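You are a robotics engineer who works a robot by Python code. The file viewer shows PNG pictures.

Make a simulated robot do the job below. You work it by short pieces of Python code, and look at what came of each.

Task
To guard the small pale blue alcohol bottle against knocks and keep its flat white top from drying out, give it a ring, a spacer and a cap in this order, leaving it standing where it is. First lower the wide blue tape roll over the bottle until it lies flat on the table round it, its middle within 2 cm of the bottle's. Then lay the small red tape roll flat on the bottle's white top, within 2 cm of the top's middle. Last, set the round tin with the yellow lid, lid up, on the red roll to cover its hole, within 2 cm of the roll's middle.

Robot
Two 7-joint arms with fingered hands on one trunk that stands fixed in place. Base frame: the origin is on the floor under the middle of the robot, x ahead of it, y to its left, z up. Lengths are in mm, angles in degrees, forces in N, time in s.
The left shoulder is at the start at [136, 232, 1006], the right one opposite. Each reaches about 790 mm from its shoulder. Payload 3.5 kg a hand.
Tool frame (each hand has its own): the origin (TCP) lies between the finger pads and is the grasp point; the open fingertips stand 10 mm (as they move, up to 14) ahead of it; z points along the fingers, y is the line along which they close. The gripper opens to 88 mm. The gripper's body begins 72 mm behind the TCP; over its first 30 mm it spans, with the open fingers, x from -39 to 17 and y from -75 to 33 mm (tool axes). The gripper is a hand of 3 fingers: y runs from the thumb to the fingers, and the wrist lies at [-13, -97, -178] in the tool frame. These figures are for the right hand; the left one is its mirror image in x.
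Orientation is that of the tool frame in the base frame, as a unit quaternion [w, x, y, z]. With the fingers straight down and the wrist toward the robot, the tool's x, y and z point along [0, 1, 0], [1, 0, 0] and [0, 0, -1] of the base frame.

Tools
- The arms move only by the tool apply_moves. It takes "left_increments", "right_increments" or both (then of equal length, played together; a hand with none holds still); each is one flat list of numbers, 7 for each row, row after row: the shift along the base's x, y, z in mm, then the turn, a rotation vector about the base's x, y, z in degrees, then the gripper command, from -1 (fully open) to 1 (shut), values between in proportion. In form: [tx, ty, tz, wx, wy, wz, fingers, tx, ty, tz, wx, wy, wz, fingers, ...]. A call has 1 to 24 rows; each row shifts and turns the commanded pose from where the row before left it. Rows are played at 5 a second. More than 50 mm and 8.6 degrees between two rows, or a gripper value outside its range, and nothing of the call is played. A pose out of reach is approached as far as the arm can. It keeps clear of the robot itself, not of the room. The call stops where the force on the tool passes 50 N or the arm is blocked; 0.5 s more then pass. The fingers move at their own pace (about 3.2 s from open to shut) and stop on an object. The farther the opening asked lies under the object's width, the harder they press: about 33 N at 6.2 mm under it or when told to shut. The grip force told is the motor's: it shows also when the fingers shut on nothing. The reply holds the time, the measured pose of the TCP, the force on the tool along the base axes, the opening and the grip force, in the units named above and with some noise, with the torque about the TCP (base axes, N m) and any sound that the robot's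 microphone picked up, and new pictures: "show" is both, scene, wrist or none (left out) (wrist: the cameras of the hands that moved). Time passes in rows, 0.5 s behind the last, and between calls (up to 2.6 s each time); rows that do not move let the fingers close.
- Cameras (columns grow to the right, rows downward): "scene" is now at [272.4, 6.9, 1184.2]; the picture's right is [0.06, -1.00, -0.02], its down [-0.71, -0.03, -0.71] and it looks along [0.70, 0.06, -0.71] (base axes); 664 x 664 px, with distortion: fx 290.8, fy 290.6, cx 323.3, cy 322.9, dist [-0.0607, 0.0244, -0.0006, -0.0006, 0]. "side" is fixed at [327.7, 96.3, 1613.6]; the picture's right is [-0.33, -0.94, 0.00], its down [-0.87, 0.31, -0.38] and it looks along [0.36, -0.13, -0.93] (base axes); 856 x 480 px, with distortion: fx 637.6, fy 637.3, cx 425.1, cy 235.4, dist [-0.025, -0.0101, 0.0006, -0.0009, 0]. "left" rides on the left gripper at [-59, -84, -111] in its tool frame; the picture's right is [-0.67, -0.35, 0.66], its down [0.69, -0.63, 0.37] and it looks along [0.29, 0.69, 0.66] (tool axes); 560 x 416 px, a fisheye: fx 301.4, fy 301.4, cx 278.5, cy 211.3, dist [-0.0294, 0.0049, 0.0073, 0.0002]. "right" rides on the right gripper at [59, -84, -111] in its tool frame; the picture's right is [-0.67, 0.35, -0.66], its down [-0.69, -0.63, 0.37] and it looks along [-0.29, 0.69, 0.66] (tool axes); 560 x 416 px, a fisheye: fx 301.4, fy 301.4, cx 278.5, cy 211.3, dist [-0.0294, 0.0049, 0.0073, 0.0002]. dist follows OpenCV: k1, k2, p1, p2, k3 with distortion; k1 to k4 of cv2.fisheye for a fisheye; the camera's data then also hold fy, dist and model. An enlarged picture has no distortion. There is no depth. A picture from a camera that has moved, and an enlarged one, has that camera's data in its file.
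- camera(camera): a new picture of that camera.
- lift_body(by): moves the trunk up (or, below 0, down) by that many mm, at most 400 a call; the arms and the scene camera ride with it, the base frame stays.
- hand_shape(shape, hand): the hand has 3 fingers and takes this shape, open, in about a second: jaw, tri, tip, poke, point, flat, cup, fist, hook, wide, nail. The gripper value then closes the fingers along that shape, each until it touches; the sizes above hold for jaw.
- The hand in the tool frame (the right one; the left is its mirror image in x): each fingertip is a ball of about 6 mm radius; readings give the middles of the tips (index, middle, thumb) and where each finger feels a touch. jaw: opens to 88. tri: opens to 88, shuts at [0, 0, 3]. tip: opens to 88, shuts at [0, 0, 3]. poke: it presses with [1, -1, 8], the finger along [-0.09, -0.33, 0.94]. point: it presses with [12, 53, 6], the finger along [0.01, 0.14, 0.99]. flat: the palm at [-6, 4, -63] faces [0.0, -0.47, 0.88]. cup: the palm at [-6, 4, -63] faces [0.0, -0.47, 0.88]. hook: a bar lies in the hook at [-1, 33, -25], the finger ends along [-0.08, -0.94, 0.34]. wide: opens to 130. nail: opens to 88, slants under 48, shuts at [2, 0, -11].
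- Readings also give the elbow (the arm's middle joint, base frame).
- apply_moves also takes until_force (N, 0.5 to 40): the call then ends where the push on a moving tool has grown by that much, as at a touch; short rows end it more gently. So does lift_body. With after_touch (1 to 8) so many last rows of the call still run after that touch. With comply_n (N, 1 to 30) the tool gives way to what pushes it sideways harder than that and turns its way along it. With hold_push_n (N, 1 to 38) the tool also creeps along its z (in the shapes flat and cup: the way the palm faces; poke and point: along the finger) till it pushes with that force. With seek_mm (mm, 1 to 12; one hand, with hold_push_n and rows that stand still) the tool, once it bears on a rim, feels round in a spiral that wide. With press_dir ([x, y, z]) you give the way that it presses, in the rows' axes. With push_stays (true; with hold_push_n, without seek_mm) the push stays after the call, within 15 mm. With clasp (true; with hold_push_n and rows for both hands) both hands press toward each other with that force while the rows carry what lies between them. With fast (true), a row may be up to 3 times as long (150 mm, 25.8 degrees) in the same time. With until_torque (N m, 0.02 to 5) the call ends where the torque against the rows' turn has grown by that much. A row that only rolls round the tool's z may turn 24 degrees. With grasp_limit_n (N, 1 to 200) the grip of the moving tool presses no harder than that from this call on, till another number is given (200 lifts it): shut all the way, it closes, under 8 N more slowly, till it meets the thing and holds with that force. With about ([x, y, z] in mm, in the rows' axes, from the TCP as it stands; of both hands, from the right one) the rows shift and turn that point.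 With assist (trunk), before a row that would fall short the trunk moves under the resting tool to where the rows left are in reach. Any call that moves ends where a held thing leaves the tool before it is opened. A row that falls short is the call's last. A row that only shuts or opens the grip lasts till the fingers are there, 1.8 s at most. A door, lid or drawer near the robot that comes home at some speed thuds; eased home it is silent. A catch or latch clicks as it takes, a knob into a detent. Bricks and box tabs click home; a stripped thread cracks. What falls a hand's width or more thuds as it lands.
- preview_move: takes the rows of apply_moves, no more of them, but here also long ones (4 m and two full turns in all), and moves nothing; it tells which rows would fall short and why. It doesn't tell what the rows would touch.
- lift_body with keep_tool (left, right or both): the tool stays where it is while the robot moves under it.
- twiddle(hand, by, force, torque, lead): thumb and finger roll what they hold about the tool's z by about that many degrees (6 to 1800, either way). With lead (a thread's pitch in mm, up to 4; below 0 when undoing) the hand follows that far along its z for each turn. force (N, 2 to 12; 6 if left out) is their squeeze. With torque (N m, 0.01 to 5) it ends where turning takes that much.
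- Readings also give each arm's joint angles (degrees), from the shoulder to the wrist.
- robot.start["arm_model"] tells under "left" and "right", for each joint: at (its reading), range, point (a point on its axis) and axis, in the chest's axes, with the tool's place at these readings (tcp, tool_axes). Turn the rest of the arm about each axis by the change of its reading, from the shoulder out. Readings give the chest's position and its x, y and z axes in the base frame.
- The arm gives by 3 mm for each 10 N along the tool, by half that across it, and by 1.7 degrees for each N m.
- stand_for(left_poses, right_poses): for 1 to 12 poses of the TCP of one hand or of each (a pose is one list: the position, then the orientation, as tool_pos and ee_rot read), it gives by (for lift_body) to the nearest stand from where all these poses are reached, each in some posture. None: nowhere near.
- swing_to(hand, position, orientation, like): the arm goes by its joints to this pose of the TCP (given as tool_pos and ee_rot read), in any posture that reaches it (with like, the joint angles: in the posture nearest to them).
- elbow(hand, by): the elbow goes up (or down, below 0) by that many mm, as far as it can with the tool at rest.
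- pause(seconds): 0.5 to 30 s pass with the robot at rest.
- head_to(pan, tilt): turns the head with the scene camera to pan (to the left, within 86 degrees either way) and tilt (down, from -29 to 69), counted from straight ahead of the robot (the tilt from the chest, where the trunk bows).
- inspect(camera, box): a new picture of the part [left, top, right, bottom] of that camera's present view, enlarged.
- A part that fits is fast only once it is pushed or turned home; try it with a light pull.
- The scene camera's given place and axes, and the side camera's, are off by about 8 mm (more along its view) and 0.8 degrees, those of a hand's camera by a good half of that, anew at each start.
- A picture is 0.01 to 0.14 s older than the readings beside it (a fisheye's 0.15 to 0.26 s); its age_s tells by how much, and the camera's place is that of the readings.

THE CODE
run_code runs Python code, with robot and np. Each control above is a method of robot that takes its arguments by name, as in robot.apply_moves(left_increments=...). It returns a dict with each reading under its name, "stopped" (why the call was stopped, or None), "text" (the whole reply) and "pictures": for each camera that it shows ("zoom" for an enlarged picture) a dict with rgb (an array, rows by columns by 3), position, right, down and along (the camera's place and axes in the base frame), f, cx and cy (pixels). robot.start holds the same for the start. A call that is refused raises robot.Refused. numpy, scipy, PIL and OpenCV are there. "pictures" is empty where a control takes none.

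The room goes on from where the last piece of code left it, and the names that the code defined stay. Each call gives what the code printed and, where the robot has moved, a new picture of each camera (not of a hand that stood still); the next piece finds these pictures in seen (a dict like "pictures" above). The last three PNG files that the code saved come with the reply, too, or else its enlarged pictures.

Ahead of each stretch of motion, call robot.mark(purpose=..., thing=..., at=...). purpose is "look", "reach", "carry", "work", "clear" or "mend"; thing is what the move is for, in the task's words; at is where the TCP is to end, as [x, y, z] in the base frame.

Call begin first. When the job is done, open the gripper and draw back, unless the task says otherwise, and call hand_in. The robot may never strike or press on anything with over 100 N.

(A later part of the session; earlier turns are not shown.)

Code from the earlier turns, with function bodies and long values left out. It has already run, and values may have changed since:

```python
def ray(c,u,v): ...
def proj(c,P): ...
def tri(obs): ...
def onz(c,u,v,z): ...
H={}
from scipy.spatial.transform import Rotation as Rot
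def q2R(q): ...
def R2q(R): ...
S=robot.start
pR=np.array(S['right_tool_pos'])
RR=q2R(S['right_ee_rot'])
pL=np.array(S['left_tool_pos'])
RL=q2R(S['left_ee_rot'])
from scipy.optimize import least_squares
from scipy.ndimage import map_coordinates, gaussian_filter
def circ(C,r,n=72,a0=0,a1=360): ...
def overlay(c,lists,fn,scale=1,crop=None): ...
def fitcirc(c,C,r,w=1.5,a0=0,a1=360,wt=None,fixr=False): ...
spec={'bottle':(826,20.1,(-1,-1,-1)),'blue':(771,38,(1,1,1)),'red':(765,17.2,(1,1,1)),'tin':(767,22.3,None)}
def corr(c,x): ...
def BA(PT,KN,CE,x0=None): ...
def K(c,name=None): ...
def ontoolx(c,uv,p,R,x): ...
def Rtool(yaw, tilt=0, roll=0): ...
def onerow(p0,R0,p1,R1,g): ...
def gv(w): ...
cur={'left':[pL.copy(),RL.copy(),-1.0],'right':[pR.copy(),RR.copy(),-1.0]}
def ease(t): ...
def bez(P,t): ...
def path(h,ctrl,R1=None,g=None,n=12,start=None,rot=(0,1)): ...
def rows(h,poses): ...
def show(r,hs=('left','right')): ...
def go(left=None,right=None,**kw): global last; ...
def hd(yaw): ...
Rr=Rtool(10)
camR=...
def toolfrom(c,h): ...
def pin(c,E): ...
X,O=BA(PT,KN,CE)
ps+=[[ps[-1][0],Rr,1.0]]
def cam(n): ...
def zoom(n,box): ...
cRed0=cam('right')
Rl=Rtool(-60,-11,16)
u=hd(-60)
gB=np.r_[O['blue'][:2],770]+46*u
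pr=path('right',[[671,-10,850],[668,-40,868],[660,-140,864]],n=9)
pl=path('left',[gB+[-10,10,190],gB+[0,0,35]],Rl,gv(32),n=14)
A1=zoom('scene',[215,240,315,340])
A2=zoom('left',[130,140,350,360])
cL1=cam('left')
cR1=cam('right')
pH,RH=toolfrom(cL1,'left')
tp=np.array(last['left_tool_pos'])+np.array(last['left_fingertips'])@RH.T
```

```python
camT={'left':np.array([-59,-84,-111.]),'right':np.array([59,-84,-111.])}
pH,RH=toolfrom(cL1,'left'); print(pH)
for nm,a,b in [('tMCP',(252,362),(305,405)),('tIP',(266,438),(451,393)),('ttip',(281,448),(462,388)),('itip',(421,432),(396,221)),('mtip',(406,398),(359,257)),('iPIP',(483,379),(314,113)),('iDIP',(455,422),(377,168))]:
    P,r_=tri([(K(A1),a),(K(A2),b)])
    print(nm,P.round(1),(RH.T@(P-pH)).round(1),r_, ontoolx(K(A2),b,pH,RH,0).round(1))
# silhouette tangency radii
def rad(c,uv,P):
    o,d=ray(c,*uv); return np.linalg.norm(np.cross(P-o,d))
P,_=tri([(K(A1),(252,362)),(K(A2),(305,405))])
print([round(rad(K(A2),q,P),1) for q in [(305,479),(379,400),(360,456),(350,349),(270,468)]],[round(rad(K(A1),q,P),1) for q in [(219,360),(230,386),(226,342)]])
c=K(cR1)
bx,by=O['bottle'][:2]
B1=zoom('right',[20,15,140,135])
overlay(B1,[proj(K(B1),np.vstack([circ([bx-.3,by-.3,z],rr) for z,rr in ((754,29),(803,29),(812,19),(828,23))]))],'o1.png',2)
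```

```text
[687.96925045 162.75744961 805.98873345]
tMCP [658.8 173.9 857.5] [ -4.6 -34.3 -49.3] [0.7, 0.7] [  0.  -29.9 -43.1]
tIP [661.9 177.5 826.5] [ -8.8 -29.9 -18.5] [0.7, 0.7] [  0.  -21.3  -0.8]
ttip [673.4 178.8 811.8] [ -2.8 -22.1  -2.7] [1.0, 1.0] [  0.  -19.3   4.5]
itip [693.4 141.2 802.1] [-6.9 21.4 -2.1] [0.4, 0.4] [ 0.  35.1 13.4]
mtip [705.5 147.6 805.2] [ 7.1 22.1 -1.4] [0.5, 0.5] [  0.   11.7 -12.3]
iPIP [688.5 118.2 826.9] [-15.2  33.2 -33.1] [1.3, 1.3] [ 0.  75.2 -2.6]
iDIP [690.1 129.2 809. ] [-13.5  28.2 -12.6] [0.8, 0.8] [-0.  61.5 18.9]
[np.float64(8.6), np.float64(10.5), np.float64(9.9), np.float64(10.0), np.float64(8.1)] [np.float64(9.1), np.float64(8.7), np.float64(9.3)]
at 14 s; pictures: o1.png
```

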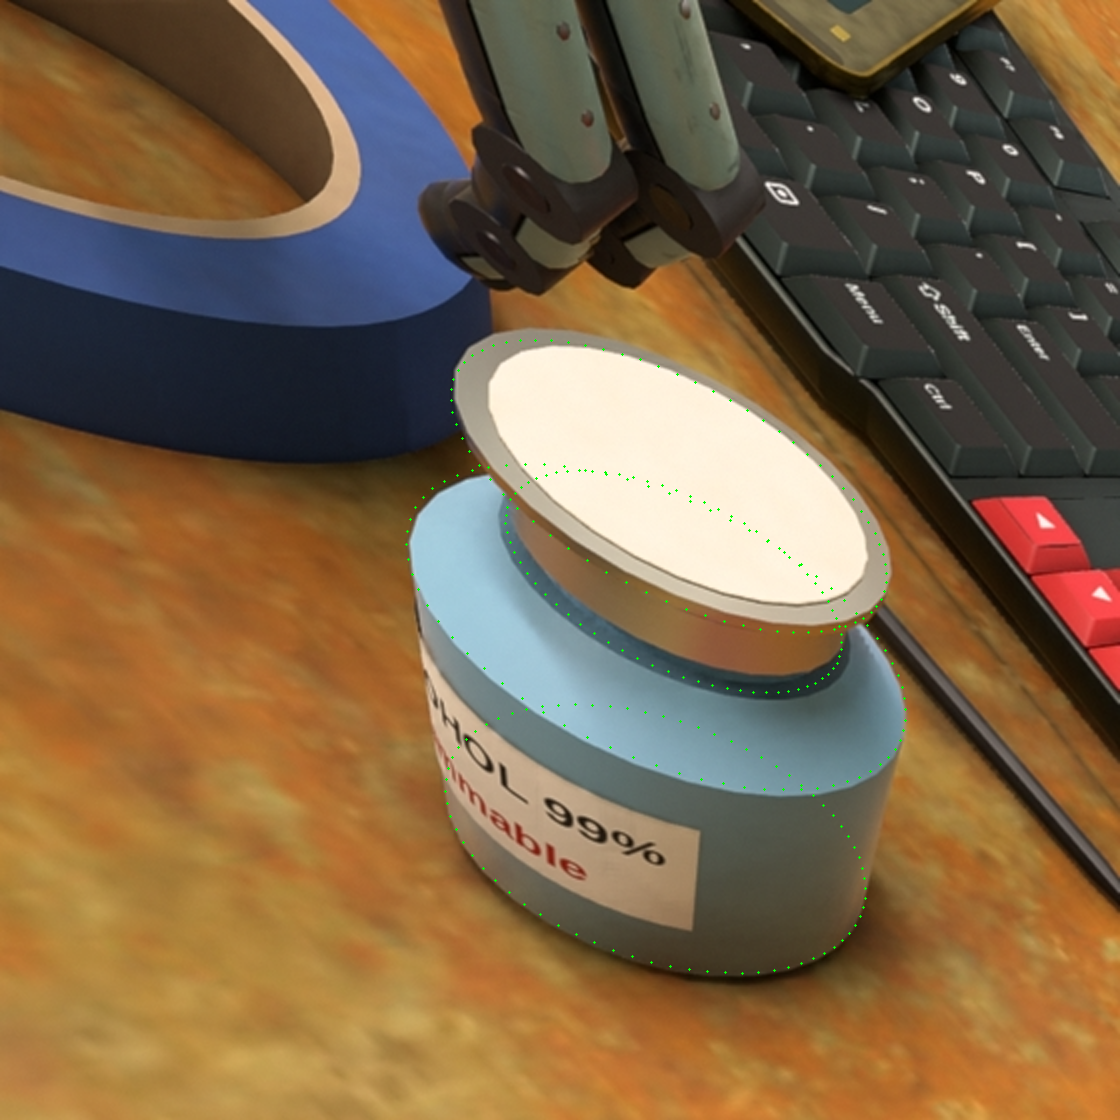

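```python
def axes(c): return np.stack([c[k] for k in ('right','down','along')],1)
def tooldir(c,uv,h):
    cc=K(c); o,d=ray(cc,*uv); R=axes(c)@camR[h].T
    return R.T@d
obsL=[(H['lL'],S['left_fingertips'][0],(378,142)),(H['lL'],S['left_fingertips'][1],(355,166)),(H['lL'],S['left_fingertips'][2],(492,405)),
(A2,[-5.3,22,3.6],(397,221)),(A2,[8.9,22.2,2.7],(360,257)),(A2,[0.2,-21.9,2.2],(463,388))]
obsR=[(H['rR'],S['right_fingertips'][0],(158,149)),(H['rR'],S['right_fingertips'][1],(178,171)),(H['rR'],S['right_fingertips'][2],(55,393))]
tC={}
for h,obs,st in (('left',obsL,(pL,RL)),('right',obsR,(pR,RR))):
    t0=st[1].T@(K(S['pictures'][h])['position']-st[0])
    s=least_squares(lambda t:np.concatenate([np.cross(np.array(P)-t,tooldir(c,uv,h)) for c,P,uv in obs]+[(t-t0)/4]),t0)
    tC[h]=s.x; print(h,t0.round(1),s.x.round(1),s.fun.round(1))
def edges(c,C,r,wt,a0=0,a1=360,w=2):
    C2,rr,e,E=fitcirc(K(c),C,r,w=w,wt=wt,a0=a0,a1=a1)
    return C2,rr,E
def relpos(c,C,r,wt,**k):
    # centre of a level circle of known radius, relative to the camera
    C2,rr,E=edges(c,C,r,wt,**k)
    return (C2-K(c)['position'])*r/rr,E
d1,E1=relpos(cL1,[667.7,199,775.2],38.05,(1,1,1))
d2,E2=relpos(cL1,[667.7,199,775.2],56.2,(1,0,-1),a0=-30,a1=110)
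d3,E3=relpos(cL1,[677,60,830.6],19.9,(-1,-1,-1),w=3)
for d,k in ((d1,'blue'),(d2,'blue'),(d3,'bottle')):
    print(k,(O[k][:3]-d-RH@tC['left']).round(1))
print(cur['left'][0],last['left_tool_pos'])
overlay(cL1,[E1,E2,E3],'o1.png',2)
for yaw,tilt,roll in ((-70,-24,18),(-78,-24,18),(-85,-24,16)):
    R1=Rtool(yaw,tilt,roll); u=hd(yaw)
    g=np.r_[O['blue'][:2],769]+45*u; b=np.r_[O['bottle'][:2],769]+52*u; up=np.array([0,0,95])
    print(yaw,robot.preview_move(left_increments=rows('left',[[g,R1,0],[g+up,R1,0],[b+up,R1,0],[b,R1,0]]))['text'], np.linalg.norm(b+up+R1@[13,-97,-178]-[136,232,1006]))
```

```text
left [ -57.8  -79.8 -109.6] [ -57.4  -78.9 -108.6] [-0.1 -0.1  0.2  0.8  0.1 -0.6  0.2 -0.2 -0.1 -1.1  0.7 -0.1 -0.4  0.1
  0.1  0.4 -0.8  0.2  0.1  0.2  0.3]
right [  62.   -81.4 -114.3] [  62.2  -81.1 -113.4] [ 0.  -0.   0.1 -0.1  0.1 -0.2  0.1 -0.1  0.1  0.1  0.1  0.2]
blue [690.7 163.4 805.5]
blue [689.2 163.  806.4]
bottle [692.5 161.7 804.5]
[693.27223566 161.36604501 805.        ] [691.3, 160.2, 805.6]
-70 every row is in reach
left fingertips at the last pose, as now bent (base frame): [[700.0, -3.0, 757.0], [712.0, 2.0, 761.0], [685.0, 34.0, 776.0]] 555.209285694295
-78 every row is in reach
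left fingertips at the last pose, as now bent (base frame): [[690.0, -6.0, 757.0], [703.0, -3.0, 761.0], [681.0, 33.0, 776.0]] 546.9632809922638
-85 every row is in reach
left fingertips at the last pose, as now bent (base frame): [[681.0, -7.0, 757.0], [695.0, -6.0, 761.0], [677.0, 33.0, 777.0]] 546.305368093905
at 14 s; pictures: scene, side, o1.png
```

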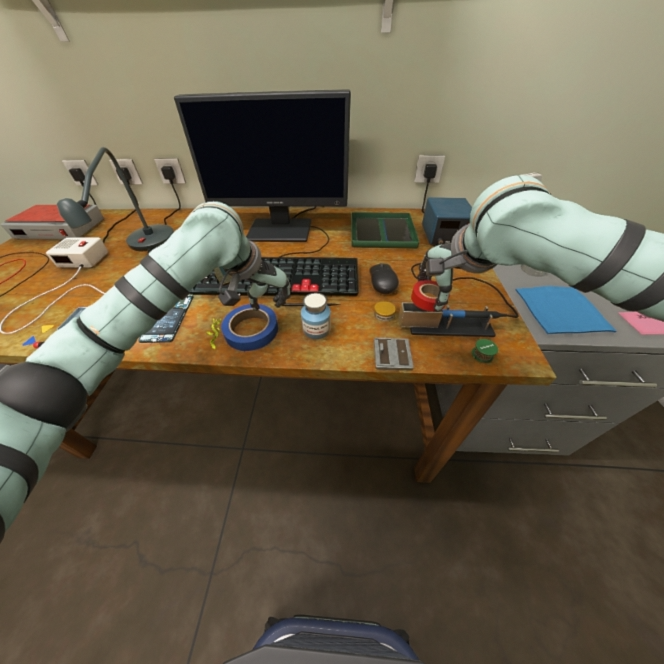

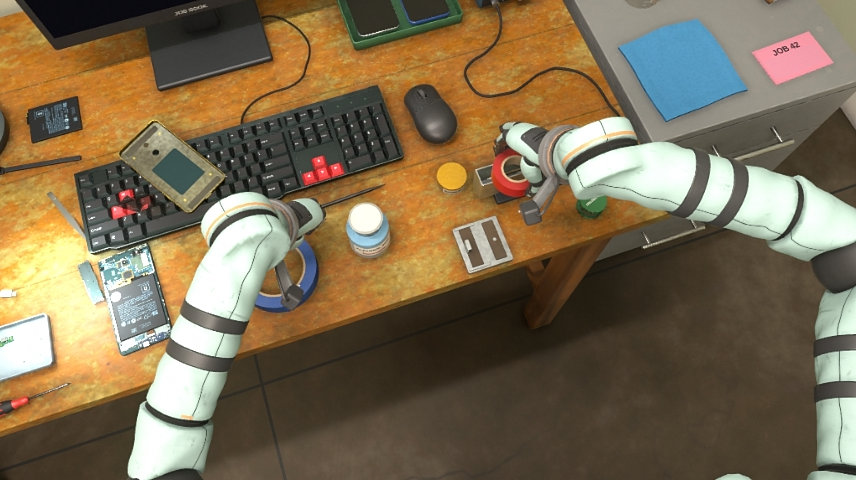

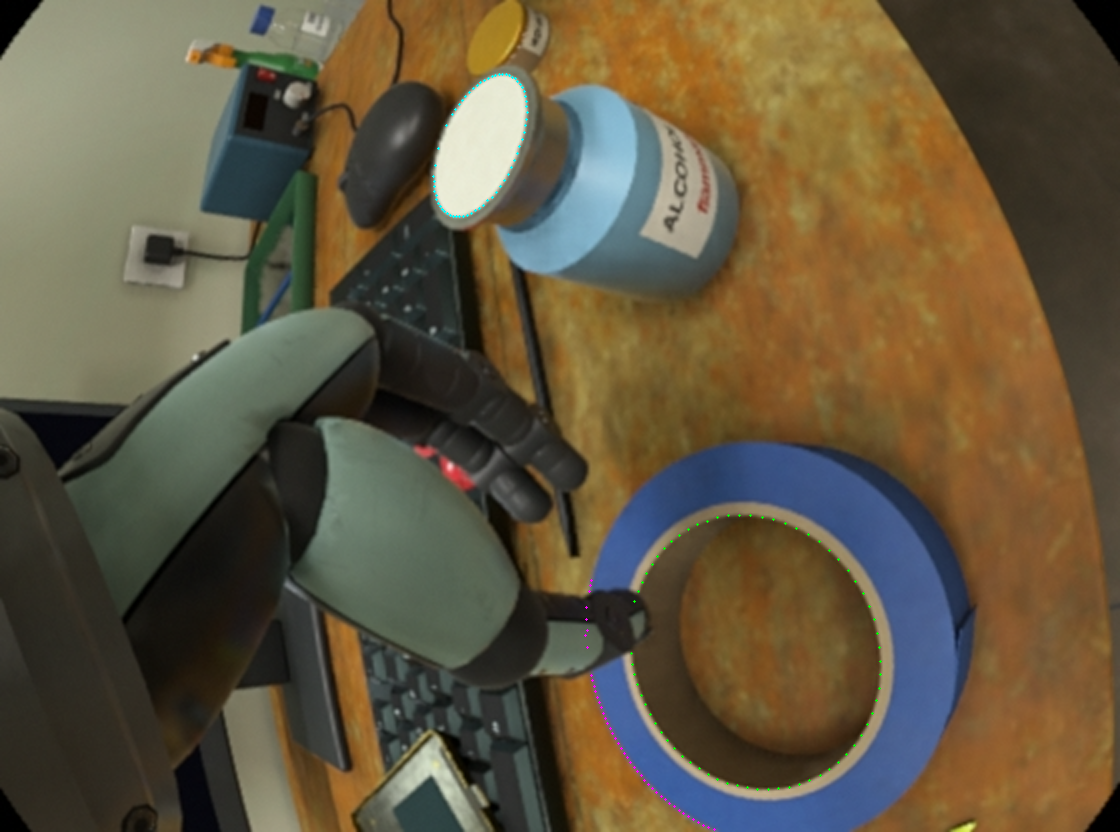

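```python
Cb=O['blue'][:3].copy(); Bo=O['bottle'][:3].copy(); ZT=750.2
prof=np.array([(0,830.6),(23,830.6),(23,827),(19,826),(19,812),(29,803),(29,750)])
def botclr(P,r):
    q=np.array([np.hypot(*(P[:2]-Bo[:2])),P[2]]); best=1e9
    for a,b in zip(prof[:-1],prof[1:]):
        t=np.clip((q-a)@(b-a)/((b-a)@(b-a)),0,1); best=min(best,np.linalg.norm(q-a-t*(b-a)))
    return best-r
closed={'tt':([0,-12,2.6],6),'tIP':([0,-22.5,-11.8],7),'tP':([-1,-27,-28],7.5),'tMCP':([-2.4,-32,-43.5],10),'tM':([-4,-28,-63],14),'it':([-5.3,15,3.4],6),'mt':([8.9,15,2.8],6),'iMCP':([-8.5,24,-67],10),'iPIP':([-8,31,-28],7)}
pre={'tt':([0,-20,2.3],6),'it':([-5.3,20,3.6],6),'mt':([8.9,20.2,2.7],6)}
for yaw,tilt,roll,skew in ((-68,-24,18,0),(-68,-24,18,4),(-68,-21,22,4),(-68,-27,16,4)):
    R1=Rtool(yaw,tilt,roll); u=hd(yaw+skew)
    g=np.r_[Cb[:2],771]+34.5*u-R1@closed['tt'][0]
    b=g+np.r_[Bo[:2]-Cb[:2],0]+6.3*u
    print(yaw,tilt,roll,skew,'g',g.round(1),'b',b.round(1))
    for nm,D in (('closed',closed),('pre',pre)):
        for k,(P,r_) in D.items():
            W=g+R1@P; d=W-Cb
            print('  ',nm,k,'rad %.1f ang %.1f h %.1f  clr pick %.1f place %.1f'%(np.hypot(*d[:2]),np.degrees(np.arctan2(d[1],d[0])),W[2]-ZT,botclr(W,r_),botclr(b+R1@P,r_)))
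```

```text
-68 -24 18 0 g [688.4 158.4 768.6] b [698.6  15.  768.6]
   closed tt rad 34.5 ang -68.0 h 20.8  clr pick 70.7 place 5.8
   closed tIP rad 31.2 ang -77.9 h 37.4  clr pick 71.0 place 1.5
   closed tP rad 35.2 ang -87.0 h 52.9  clr pick 66.1 place 4.7
   closed tMCP rad 39.3 ang -95.0 h 67.8  clr pick 61.7 place 11.9
   closed tM rad 52.5 ang -95.6 h 82.7  clr pick 49.3 place 21.3
   closed it rad 58.9 ang -69.4 h 8.0  clr pick 48.4 place 30.2
   closed mt rad 60.3 ang -56.6 h 12.9  clr pick 55.8 place 31.5
   closed iMCP rad 98.5 ang -81.6 h 64.7  clr pick 6.6 place 66.5
   closed iPIP rad 86.9 ang -75.2 h 28.3  clr pick 19.4 place 57.2
   pre tt rad 27.3 ang -70.3 h 24.2  clr pick 76.8 place -1.4
   pre it rad 63.3 ang -68.7 h 5.9  clr pick 45.0 place 34.6
   pre mt rad 65.1 ang -56.9 h 11.0  clr pick 52.5 place 36.3
-68 -24 18 4 g [690.6 159.3 768.6] b [701.2  16.2 768.6]
   closed tt rad 34.5 ang -64.0 h 20.8  clr pick 71.8 place 5.8
   closed tIP rad 30.8 ang -73.5 h 37.4  clr pick 72.0 place 1.1
   closed tP rad 34.4 ang -83.3 h 52.9  clr pick 67.0 place 3.9
   closed tMCP rad 38.1 ang -91.8 h 67.8  clr pick 62.4 place 11.1
   closed tM rad 51.4 ang -93.3 h 82.7  clr pick 49.9 place 20.1
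   closed it rad 58.8 ang -67.0 h 8.0  clr pick 49.8 place 30.1
   closed mt rad 60.7 ang -54.4 h 12.9  clr pick 57.4 place 31.9
   closed iMCP rad 97.8 ang -80.3 h 64.7  clr pick 7.6 place 65.9
   closed iPIP rad 86.6 ang -73.6 h 28.3  clr pick 21.0 place 56.8
   pre tt rad 27.3 ang -65.2 h 24.2  clr pick 77.8 place -1.4
   pre it rad 63.3 ang -66.5 h 5.9  clr pick 46.4 place 34.6
   pre mt rad 65.5 ang -54.8 h 11.0  clr pick 54.2 place 36.7
-68 -21 22 4 g [690.6 159.2 769.3] b [701.2  16.  769.3]
   closed tt rad 34.5 ang -64.0 h 20.8  clr pick 71.8 place 5.8
   closed tIP rad 30.0 ang -75.7 h 36.8  clr pick 72.4 place 0.2
   closed tP rad 33.3 ang -87.7 h 51.9  clr pick 67.9 place 2.7
   closed tMCP rad 37.3 ang -98.0 h 66.5  clr pick 63.7 place 9.3
   closed tM rad 50.4 ang -99.5 h 81.4  clr pick 52.3 place 18.7
   closed it rad 59.4 ang -66.7 h 9.2  clr pick 49.5 place 30.6
   closed mt rad 61.3 ang -54.4 h 15.0  clr pick 57.0 place 32.5
   closed iMCP rad 96.3 ang -83.0 h 65.9  clr pick 8.6 place 64.4
   closed iPIP rad 86.1 ang -74.6 h 30.0  clr pick 20.5 place 56.3
   pre tt rad 27.1 ang -65.4 h 23.7  clr pick 78.0 place -1.6
   pre it rad 64.0 ang -66.1 h 7.3  clr pick 46.1 place 35.3
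   pre mt rad 66.2 ang -54.9 h 13.3  clr pick 53.7 place 37.4
-68 -27 16 4 g [690.6 159.5 768. ] b [701.2  16.3 768. ]
   closed tt rad 34.5 ang -64.0 h 20.8  clr pick 71.8 place 5.8
   closed tIP rad 31.7 ang -72.4 h 37.7  clr pick 71.3 place 1.9
   closed tP rad 35.8 ang -80.8 h 53.3  clr pick 65.7 place 5.4
   closed tMCP rad 40.0 ang -88.1 h 68.4  clr pick 60.5 place 12.9
   closed tM rad 53.6 ang -89.4 h 82.9  clr pick 47.3 place 22.5
   closed it rad 58.1 ang -67.1 h 6.9  clr pick 50.3 place 29.4
   closed mt rad 60.1 ang -54.2 h 11.3  clr pick 57.9 place 31.3
   closed iMCP rad 99.8 ang -78.6 h 62.4  clr pick 5.7 place 67.5
   closed iPIP rad 86.9 ang -72.9 h 26.0  clr pick 21.3 place 57.2
   pre tt rad 27.5 ang -65.2 h 24.5  clr pick 77.7 place -1.2
   pre it rad 62.5 ang -66.6 h 4.5  clr pick 47.0 place 33.8
   pre mt rad 64.8 ang -54.6 h 9.1  clr pick 54.7 place 36.0
at 14 s; pictures: none, as the robot has not moved
```

```python
biasL=np.array([-2.2,1.1,0.3])
Rl=Rtool(-68,-25,18); u=hd(-68)
g=np.r_[Cb[:2],770.5]+36.3*u-Rl@closed['tt'][0]; print(g)
robot.mark(purpose='reach',thing='wide blue tape roll',at=[float(v) for v in g.round()])
gc=g-biasL
r=go(left=path('left',[gc+[0,0,20],gc],Rl,gv(29),n=7,rot=(0,0.75)),until_force=4)
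if not r['stopped']:
    r=go(left=[[gc,Rl,1.0]],grasp_limit_n=9)
A1=zoom('scene',[225,255,325,355]); A2=zoom('left',[180,170,380,370])
```

```text
[689.13407718 156.75816579 767.91786359]
time: 16.3
left_tool_pos: [689.5, 155.1, 768.0]
left_ee_rot: [-0.237, 0.94, 0.219, 0.109]
left_wrist_force: [1.0, 0.0, 2.1]
left_moment: [0.01, -0.03, 0.01]
left_width: 30.0
left_grip_force: 0.1
left_shape: jaw
left_fingertips: [[-5.5, 20.1, 2.7], [8.7, 20.3, 2.9], [-0.1, -20.5, 2.1]]
left_touch: [[-7.7, 21.2, 9.9], -, -]
left_joint angles: [83.2, 37.7, -42.5, 72.6, 86.2, -102.2, 4.4]
left_elbow: [410.1, 325.1, 911.3]
right_tool_pos: [659.4, -141.0, 866.7]
right_ee_rot: [-0.001, 0.645, 0.764, -0.001]
right_wrist_force: [-0.4, -0.5, -0.4]
right_moment: [0.0, 0.0, 0.01]
right_width: 57.3
right_grip_force: 11.9
right_shape: jaw
right_fingertips: [[4.5, 37.9, 4.4], [-8.8, 37.1, 3.0], [-0.3, -30.1, 2.0]]
right_touch: [[4.3, 33.8, 1.7], [-7.8, 33.8, 3.3], [-0.4, -25.9, 1.8]]
right_joint angles: [95.5, 59.0, -59.3, 96.8, 88.8, -88.5, 76.9]
right_elbow: [390.8, -396.9, 1008.1]
left joints allow a turn about the tool's z of: [40.0, -150.0]
trunk travel left (down, up): [-92.0, 362.0]
chest position: [77.2, -1.2, 1000.4]
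chest axes: [[0.94, 0.0001, -0.3412], [0.0, 1.0, 0.0003], [0.3412, -0.0003, 0.94]]
head pan, tilt: [3.8, 25.1]
time: 18.0
left_tool_pos: [689.5, 155.4, 767.6]
left_ee_rot: [-0.237, 0.94, 0.219, 0.109]
left_wrist_force: [0.3, 0.0, -0.2]
left_mean force: [0.23, 0.03, 0.43]
left_moment: [-0.01, -0.03, -0.01]
left_width: 16.1
left_grip_force: 9.0
left_shape: jaw
left_fingertips: [[-4.4, 13.0, 3.4], [9.0, 11.9, 3.1], [-1.2, -13.7, 2.0]]
left_touch: [[-5.5, 8.7, 4.0], [6.9, 8.1, 5.8], [-0.7, -10.3, -0.7]]
left_joint angles: [83.1, 37.8, -42.4, 72.7, 86.2, -102.1, 4.4]
left_elbow: [410.1, 325.1, 911.3]
right_tool_pos: [659.5, -140.9, 866.7]
right_ee_rot: [-0.001, 0.645, 0.764, -0.001]
right_wrist_force: [0.6, 0.3, -0.5]
right_mean force: [-0.18, -0.02, -0.31]
right_moment: [0.02, 0.01, -0.01]
right_width: 57.3
right_grip_force: 11.9
right_shape: jaw
right_fingertips: [[4.5, 37.9, 4.4], [-8.8, 37.1, 3.0], [-0.3, -30.1, 2.0]]
right_touch: [[4.2, 33.5, 1.7], [-7.6, 33.9, 2.8], [0.4, -26.5, 1.3]]
right_joint angles: [95.5, 59.0, -59.3, 96.8, 88.8, -88.6, 76.9]
right_elbow: [390.8, -396.9, 1008.1]
left joints allow a turn about the tool's z of: [40.0, -150.0]
trunk travel left (down, up): [-92.0, 362.0]
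chest position: [77.4, -1.2, 1000.3]
chest axes: [[0.9399, 0.0001, -0.3415], [0.0, 1.0, 0.0003], [0.3415, -0.0002, 0.9399]]
head pan, tilt: [3.8, 25.1]
at 18 s; pictures: scene, left, side, 049_zoom.png, 050_zoom.png
```

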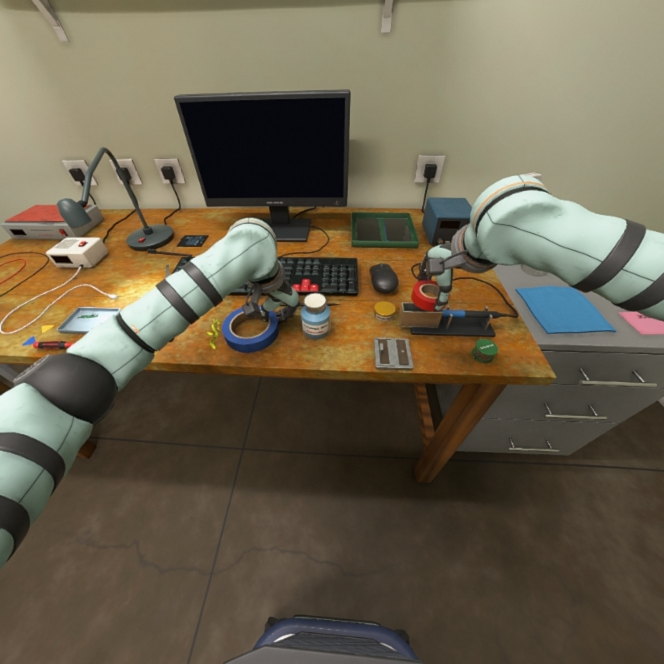

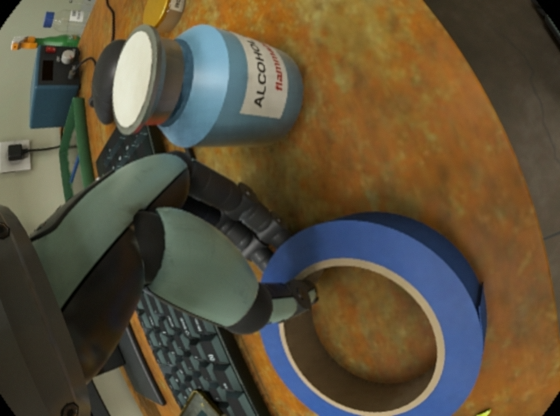

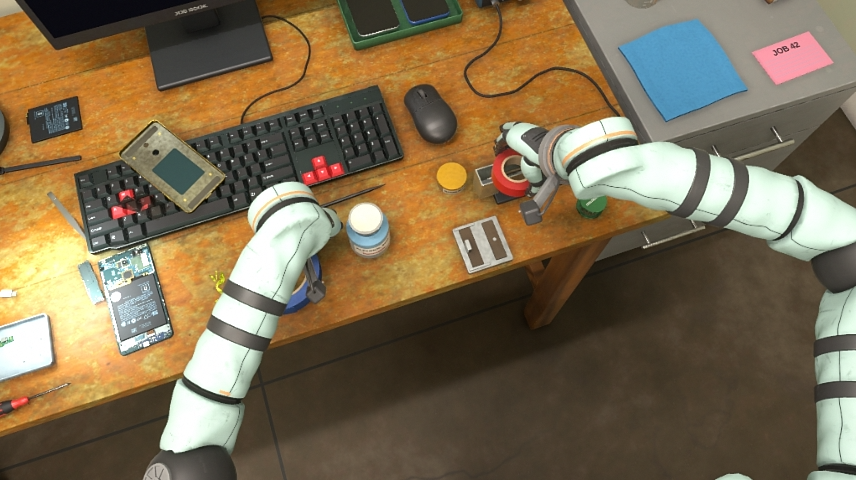

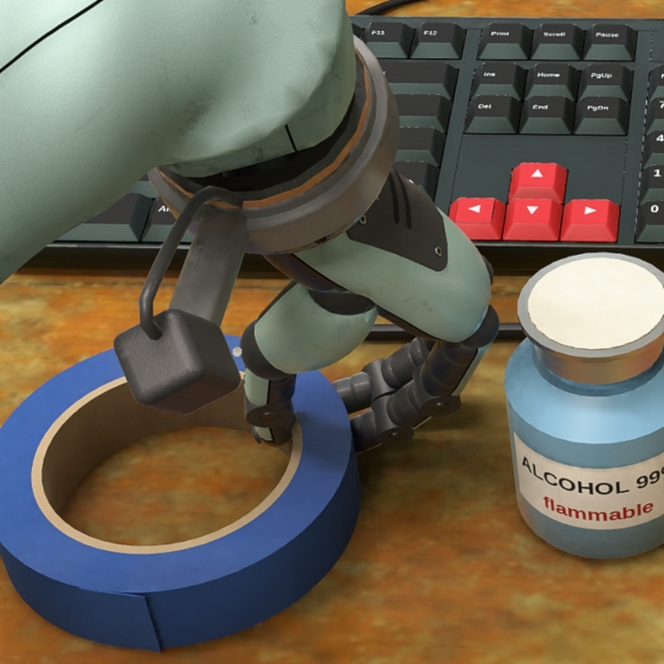

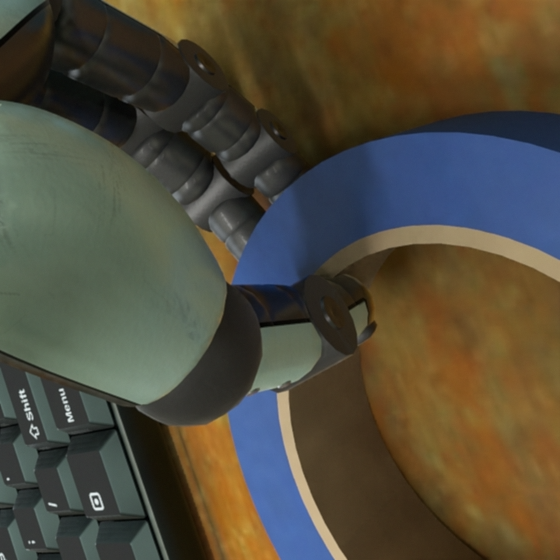

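```python
def ringpts(p,r,n=90,dz=0):
    a=np.linspace(0,2*np.pi,n,endpoint=False)
    R=Rot.from_rotvec([p[3],p[4],0],degrees=True).as_matrix()
    return p[:3]+np.stack([r*np.cos(a),r*np.sin(a),0*a+dz],1)@R.T
def fitring(cs,p,circles,ws=(4,3,2,1.2,1),thr=12,level=False):
    # circles: (radius, colour weights); cs: corrected cameras
    p=np.array(p,float)
    imgs=[gaussian_filter(c['rgb'].astype(float),(0.7,0.7,0)) for c in cs]
    for w in ws:
        D=[];EE=[]
        for c,img in zip(cs,imgs):
            for r,wt in circles:
                rs=np.arange(-w,w+.01,0.1)
                G=np.stack([ringpts(p,r+d) for d in rs],1); U=proj(c,G.reshape(-1,3))
                col=np.stack([map_coordinates(img[...,k],[U[:,1],U[:,0]],order=3,mode='nearest') for k in range(3)],1).reshape(len(G),len(rs),3)
                g=(col[:,6:]-col[:,:-6])@np.array(wt,float); j=g.argmax(1)+3
                E=G[np.arange(len(G)),j]; UE=proj(c,E)
                ok=(g.max(1)>thr)&(UE[:,0]>2)&(UE[:,1]>2)&(UE[:,0]<img.shape[1]-3)&(UE[:,1]<img.shape[0]-3)
                D.append((c['position'],E[ok]-c['position'],r)); EE.append(UE[ok])
        def f(q):
            n=Rot.from_rotvec([q[3],q[4],0],degrees=True).as_matrix()[:,2]; out=[q[3:]*(100 if level else 0.01)]
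            for o,d,r in D:
                W=o+d*(((q[:3]-o)@n)/(d@n))[:,None]; out.append(np.linalg.norm(W-q[:3],axis=1)-r)
            return np.concatenate(out)
        s=least_squares(f,p,loss='cauchy',f_scale=0.15*w+0.05); p=s.x
    return p,float(np.median(abs(s.fun))),EE
BL=[(38.05,(1,1,0)),(56.2,(1,0,-1))]
cL2=cam('left')
p2,e,EE=fitring([K(cL2)],[667,199,775,0,0],BL); print(p2.round(2),e,[len(x) for x in EE])
def intool(c,h,P): 
    R=axes(c)@camR[h].T; return R.T@(P-K(c)['position'])+tC[h]
print('in tool',intool(cL2,'left',p2[:3]).round(1))
pb,e,_=fitring([K(cL2)],[676,62,830.6,0,0],[(19.9,(-1,-1,-1))],ws=(2,1.5,1,1),level=True); print('bottle',pb.round(2),e)
ps_,e,_=fitring([K(A1)],[670,200,775,0,0],BL,level=True); print('scene ring',ps_.round(2),e)
print(fitcirc(K(A1),Cb,38.05,w=3,wt=(1,1,0))[:3],fitcirc(K(A1),Bo,19.9,w=2,wt=(-1,-1,-1))[:3])
robot.mark(purpose='carry',thing='wide blue tape roll',at=[699,15,768])
r=go(left=[[gc+[0,0,z],Rl,1.0] for z in (2,7,14,22)])
cL3=cam('left')
p3,e,EE=fitring([K(cL3)],p2+[0,0,22,0,0],BL); print(p3.round(2),e,[len(x) for x in EE])
print('in tool',intool(cL3,'left',p3[:3]).round(1))
overlay(cL3,[proj(K(cL3),ringpts(p3,38.05)),proj(K(cL3),ringpts(p3,56.2))],'o1.png',2)
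```

```text
[ 6.6401e+02  1.9646e+02  7.7635e+02  6.5000e-01 -4.0000e-02] 0.08875093986388904 [81, 53]
in tool [ -4.5 -45.7  11.4]
bottle [674.69  63.54 831.76  -0.    -0.  ] 0.21464740118504722
scene ring [664.03 196.97 777.54   0.     0.  ] 0.18819604193340922
(array([670.19438087, 201.57794867, 775.22654038]), np.float64(38.17144728323325), 0.6873830771063965) (array([677.83200644,  63.65630121, 830.56568662]), np.float64(19.86611044324078), 0.021091251097681507)
time: 19.3
left_tool_pos: [689.8, 157.6, 791.1]
left_ee_rot: [-0.237, 0.94, 0.218, 0.11]
left_wrist_force: [-0.2, -0.3, -0.3]
left_moment: [-0.05, -0.03, -0.03]
left_width: 16.1
left_grip_force: 9.3
left_shape: jaw
left_fingertips: [[-4.4, 13.0, 3.4], [8.9, 11.2, 2.9], [-1.2, -13.7, 2.0]]
left_touch: [[-5.1, 8.6, 3.6], [6.4, 8.6, 4.3], [-1.0, -10.1, -0.7]]
left_joint angles: [85.2, 38.6, -42.0, 73.3, 89.0, -105.1, 6.0]
left_elbow: [413.3, 324.6, 922.4]
right_tool_pos: [659.6, -140.8, 866.6]
right_ee_rot: [-0.002, 0.645, 0.764, -0.002]
right_wrist_force: [0.5, 0.4, 0.0]
right_moment: [0.04, 0.01, 0.01]
right_width: 57.3
right_grip_force: 12.1
right_shape: jaw
right_fingertips: [[4.5, 37.9, 4.4], [-8.8, 37.1, 3.0], [-0.3, -30.1, 2.0]]
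right_touch: [[3.9, 35.0, 2.2], [-7.6, 33.5, 2.7], [-0.3, -26.2, 2.0]]
right_joint angles: [95.5, 59.0, -59.3, 96.8, 88.8, -88.6, 76.9]
right_elbow: [390.8, -396.9, 1008.1]
left joints allow a turn about the tool's z of: [40.0, -150.0]
trunk travel left (down, up): [-92.0, 362.0]
chest position: [77.6, -1.1, 1000.3]
chest axes: [[0.9398, 0.0001, -0.3416], [0.0, 1.0, 0.0002], [0.3416, -0.0002, 0.9398]]
head pan, tilt: [3.8, 25.1]
[6.6298e+02 1.9583e+02 7.9962e+02 1.5900e+00 4.2000e-01] 0.0906135662669385 [81, 50]
in tool [ -4.6 -45.7  10.6]
at 19 s; pictures: scene, left, side, o1.png
```

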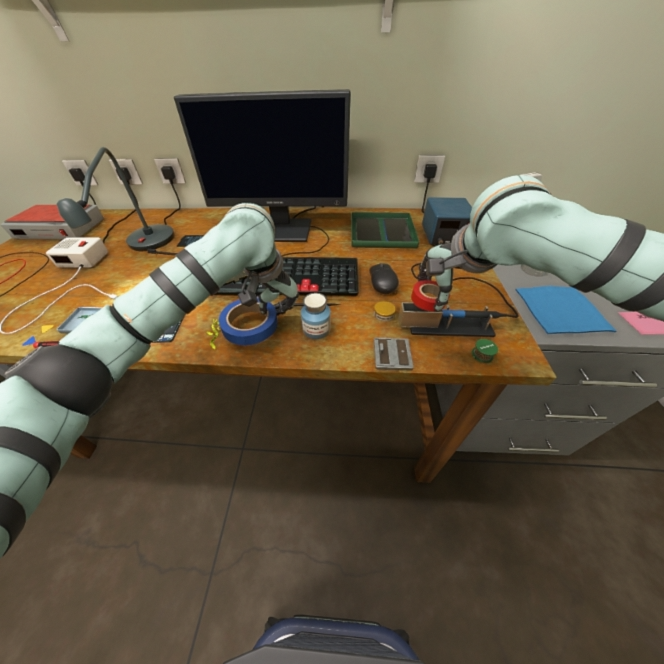

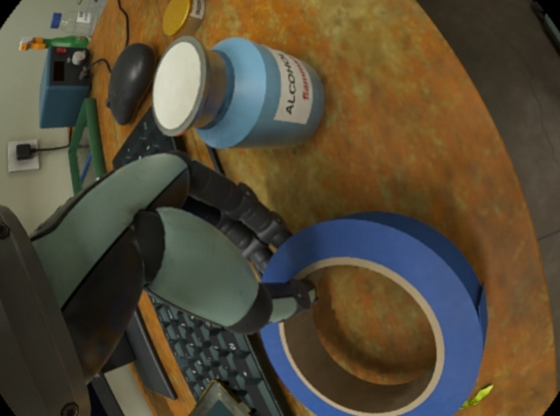

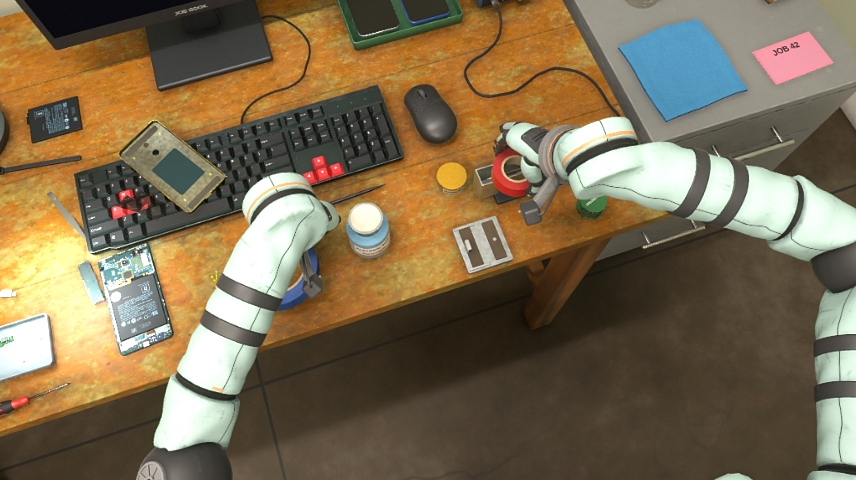

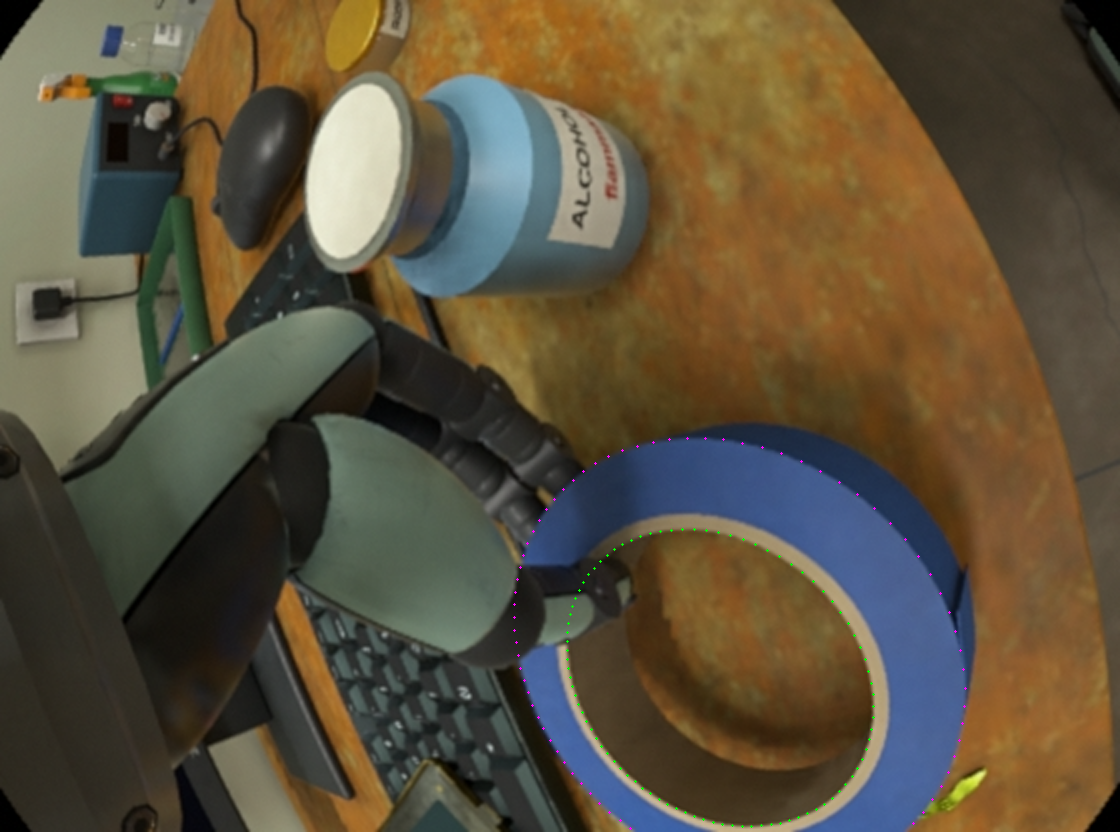

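```python
def tx(c,uv,h,x):
    d=tooldir(c,uv,h); return tC[h]+d*(x-tC[h][0])/d[0]
print('IP',tx(A2,(331,313),'left',-7.6).round(1),'MCP',tx(A2,(182,342),'left',-3).round(1))
cs=K(A1); cs['position']=cs['position']+(Bo-np.array([677.83,63.66,830.57]))
cl=K(A2); cl['position']=cl['position']+np.array([3,1,-1.1])
for nm,a,b in (('IP',(269,417),(331,313)),('MCP',(272,349),(182,342))):
    P,e=tri([(cs,a),(cl,b)]); print(nm,(Rl.T@(P-cl['position'])+tC['left']).round(1),e)
ringT=intool(cL3,'left',p3[:3]); offB=Rl@ringT; print(offB)
thumb={'tt':([-1.2,-13.7,2.0],6),'tIP':([-1,-24,-12.3],7),'tP':([-2,-28,-28],7.5),'tMCP':([-3,-32,-43.5],10)}
def clr(off):
    b=np.r_[Bo[:2]+off,775.2]-offB
    return [botclr(b+Rl@P,r_) for P,r_ in thumb.values()]+[9.05-np.hypot(*off)]
best=max(((min(clr(np.array([a,b_]))),a,b_) for a in np.arange(-6,6,.25) for b_ in np.arange(-9,0,.25)))
print(best,np.round(clr(np.array(best[1:])),1))
off=np.array(best[1:])
bP=np.r_[Bo[:2]+off,775.2]-offB; print(bP)
bc=bP-biasL
ps=path('left',[gc+[0,2,100],gc+[0,-5,104],bc+[0,30,104],bc+[0,0,92]],n=14)
for p,_,_ in ps:
    c_=p+biasL+offB; print((c_-[0,0,25]).round(0),round(min(botclr(p+biasL+Rl@P,r_) for P,r_ in closed.values()),1),round(min(botclr(q,0) for q in circ(c_-[0,0,25],56.2,36)),1))
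print(robot.preview_move(left_increments=rows('left',ps))['text'])
```

```text
IP [ -7.6 -22.3 -13.9] MCP [ -3.  -30.1 -45. ]
IP [ -7.7 -21.9 -14.1] [0.2, 0.2]
MCP [ -6.9 -33.1 -49.8] [0.2, 0.2]
[-24.01803334  39.7982946    7.78509491]
(np.float64(1.1905159242365215), np.float64(3.0), np.float64(-7.25)) [ 5.8  1.2  4.1 10.9  1.2]
[705.11061623  16.63239398 767.41490509]
[665. 197. 777.] 8.2 48.7
[665. 197. 789.] 16.1 48.8
[665. 196. 804.] 23.7 48.3
[666. 194. 819.] 25.1 48.4
[666. 187. 832.] 29.1 45.4
[668. 176. 842.] 32.8 35.7
[670. 159. 848.] 27.8 24.0
[673. 138. 850.] 21.4 19.7
[676. 114. 850.] 20.5 19.9
[678.  93. 849.] 21.9 18.9
[680.  76. 847.] 28.6 26.6
[681.  64. 845.] 30.1 33.5
[681.  58. 843.] 30.6 29.7
[681.  56. 842.] 30.8 27.9
every row is in reach
left fingertips at the last pose, as now bent (base frame): [[708.0, 5.0, 850.0], [719.0, 12.0, 855.0], [699.0, 28.0, 863.0]]
at 19 s; pictures: scene, side
```

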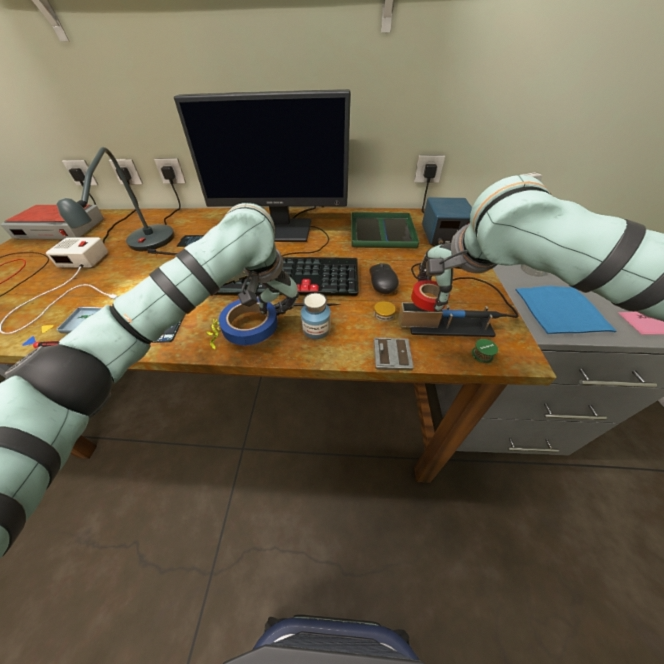

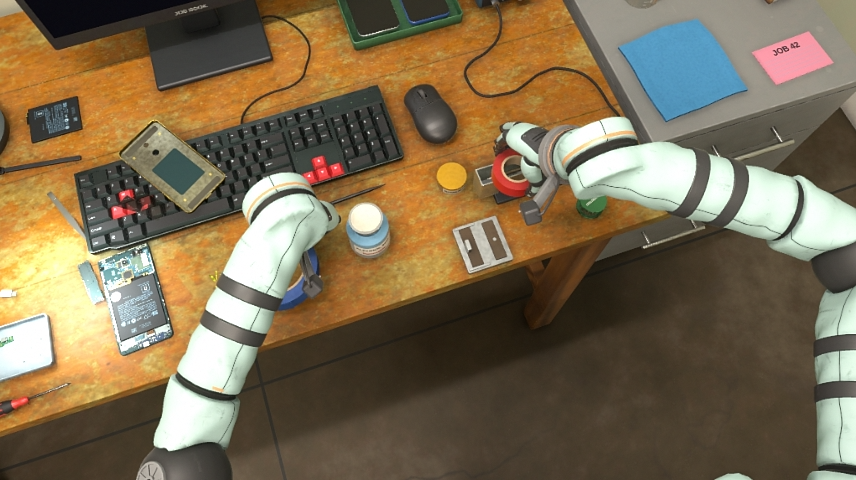

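```python
thumb['tIP']=([-1,-22.2,-14],7); thumb['tP']=([-2,-26,-29],7.5); thumb['tMCP']=([-3,-30.5,-45],10)
best=max(((min(clr(np.array([a,b_]))),a,b_) for a in np.arange(-6,6,.25) for b_ in np.arange(-9,0,.25)))
off=np.array(best[1:]); print(off,np.round(clr(off),1))
bP=np.r_[Bo[:2]+off,775.2]-offB; bc=bP-biasL
robot.mark(purpose='carry',thing='wide blue tape roll',at=[float(v) for v in bP.round()])
r=go(left=path('left',[gc+[0,2,100],gc+[0,-5,104],bc+[0,30,104],bc+[0,0,88]],n=14))
def align(guessz):
    c=cam('left'); k=K(c); R=axes(c)@camR['left'].T
    P0=k['position']+R@(ringT-tC['left'])
    p,e,EE=fitring([k],np.r_[P0,1.5,0.4],BL,ws=(2,1.5,1,1))
    sh=P0-(cur['left'][0]+biasL+offB)
    pb,e2,EB=fitring([k],np.r_[Bo+sh,0,0],[(19.9,(-1,-1,-1))],ws=(2,1.5,1,1),level=True)
    print('ring',p.round(2),e,'in tool',intool(c,'left',p[:3]).round(1)); print('bottle',pb.round(2),e2,len(EB[0]),'ring-bottle',(p[:3]-pb[:3]).round(1))
    overlay(c,[proj(k,ringpts(p,38.05)),proj(k,ringpts(pb,19.9)),proj(k,ringpts(pb,29,dz=-27.6)),proj(k,ringpts(pb,23))],'o1.png',3,[220,150,520,416])
    return p,pb
p4,pb4=align(0)
A1=zoom('scene',[270,245,370,345])
```

```text
[ 3. -6.] [ 4.7  2.4  5.1 12.   2.3]
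time: 22.5
left_tool_pos: [707.8, 14.8, 855.4]
left_ee_rot: [-0.237, 0.94, 0.219, 0.109]
left_wrist_force: [-1.1, 0.5, -1.0]
left_moment: [-0.02, -0.03, 0.02]
left_width: 14.9
left_grip_force: 9.1
left_shape: jaw
left_fingertips: [[-4.4, 11.7, 2.9], [8.9, 11.2, 2.9], [1.8, -14.2, 1.7]]
left_touch: [[-4.0, 8.8, 4.3], [6.7, 7.8, 4.5], [-0.6, -11.1, -1.2]]
left_joint angles: [104.7, 18.1, -45.8, 46.4, 88.0, -105.4, 7.3]
left_elbow: [435.6, 189.6, 989.7]
right_tool_pos: [659.1, -142.3, 866.5]
right_ee_rot: [-0.002, 0.645, 0.764, -0.002]
right_wrist_force: [-0.6, -0.8, -0.3]
right_moment: [0.0, 0.03, 0.0]
right_width: 57.5
right_grip_force: 11.9
right_shape: jaw
right_fingertips: [[4.5, 37.9, 4.4], [-8.8, 37.1, 3.0], [-0.3, -30.1, 2.0]]
right_touch: [[6.0, 34.1, 0.9], [-7.8, 33.7, 3.2], [0.2, -26.1, 1.9]]
right_joint angles: [95.5, 59.0, -59.3, 96.8, 88.8, -88.6, 76.9]
right_elbow: [390.8, -396.9, 1008.1]
left joints allow a turn about the tool's z of: [10.0, -50.0]
trunk travel left (down, up): [-92.0, 362.0]
chest position: [78.4, -0.1, 1000.2]
chest axes: [[0.9398, 0.0002, -0.3418], [0.0, 1.0, 0.0008], [0.3418, -0.0007, 0.9398]]
head pan, tilt: [3.8, 25.1]
ring [682.13  56.57 866.49   1.38   2.7 ] 0.09623385891817549 in tool [ -1.4 -46.4  11. ]
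bottle [671.47  55.69 841.88   0.    -0.  ] 0.25164699130251655 76 ring-bottle [10.7  0.9 24.6]
at 22 s; pictures: scene, left, side, o1.png
```

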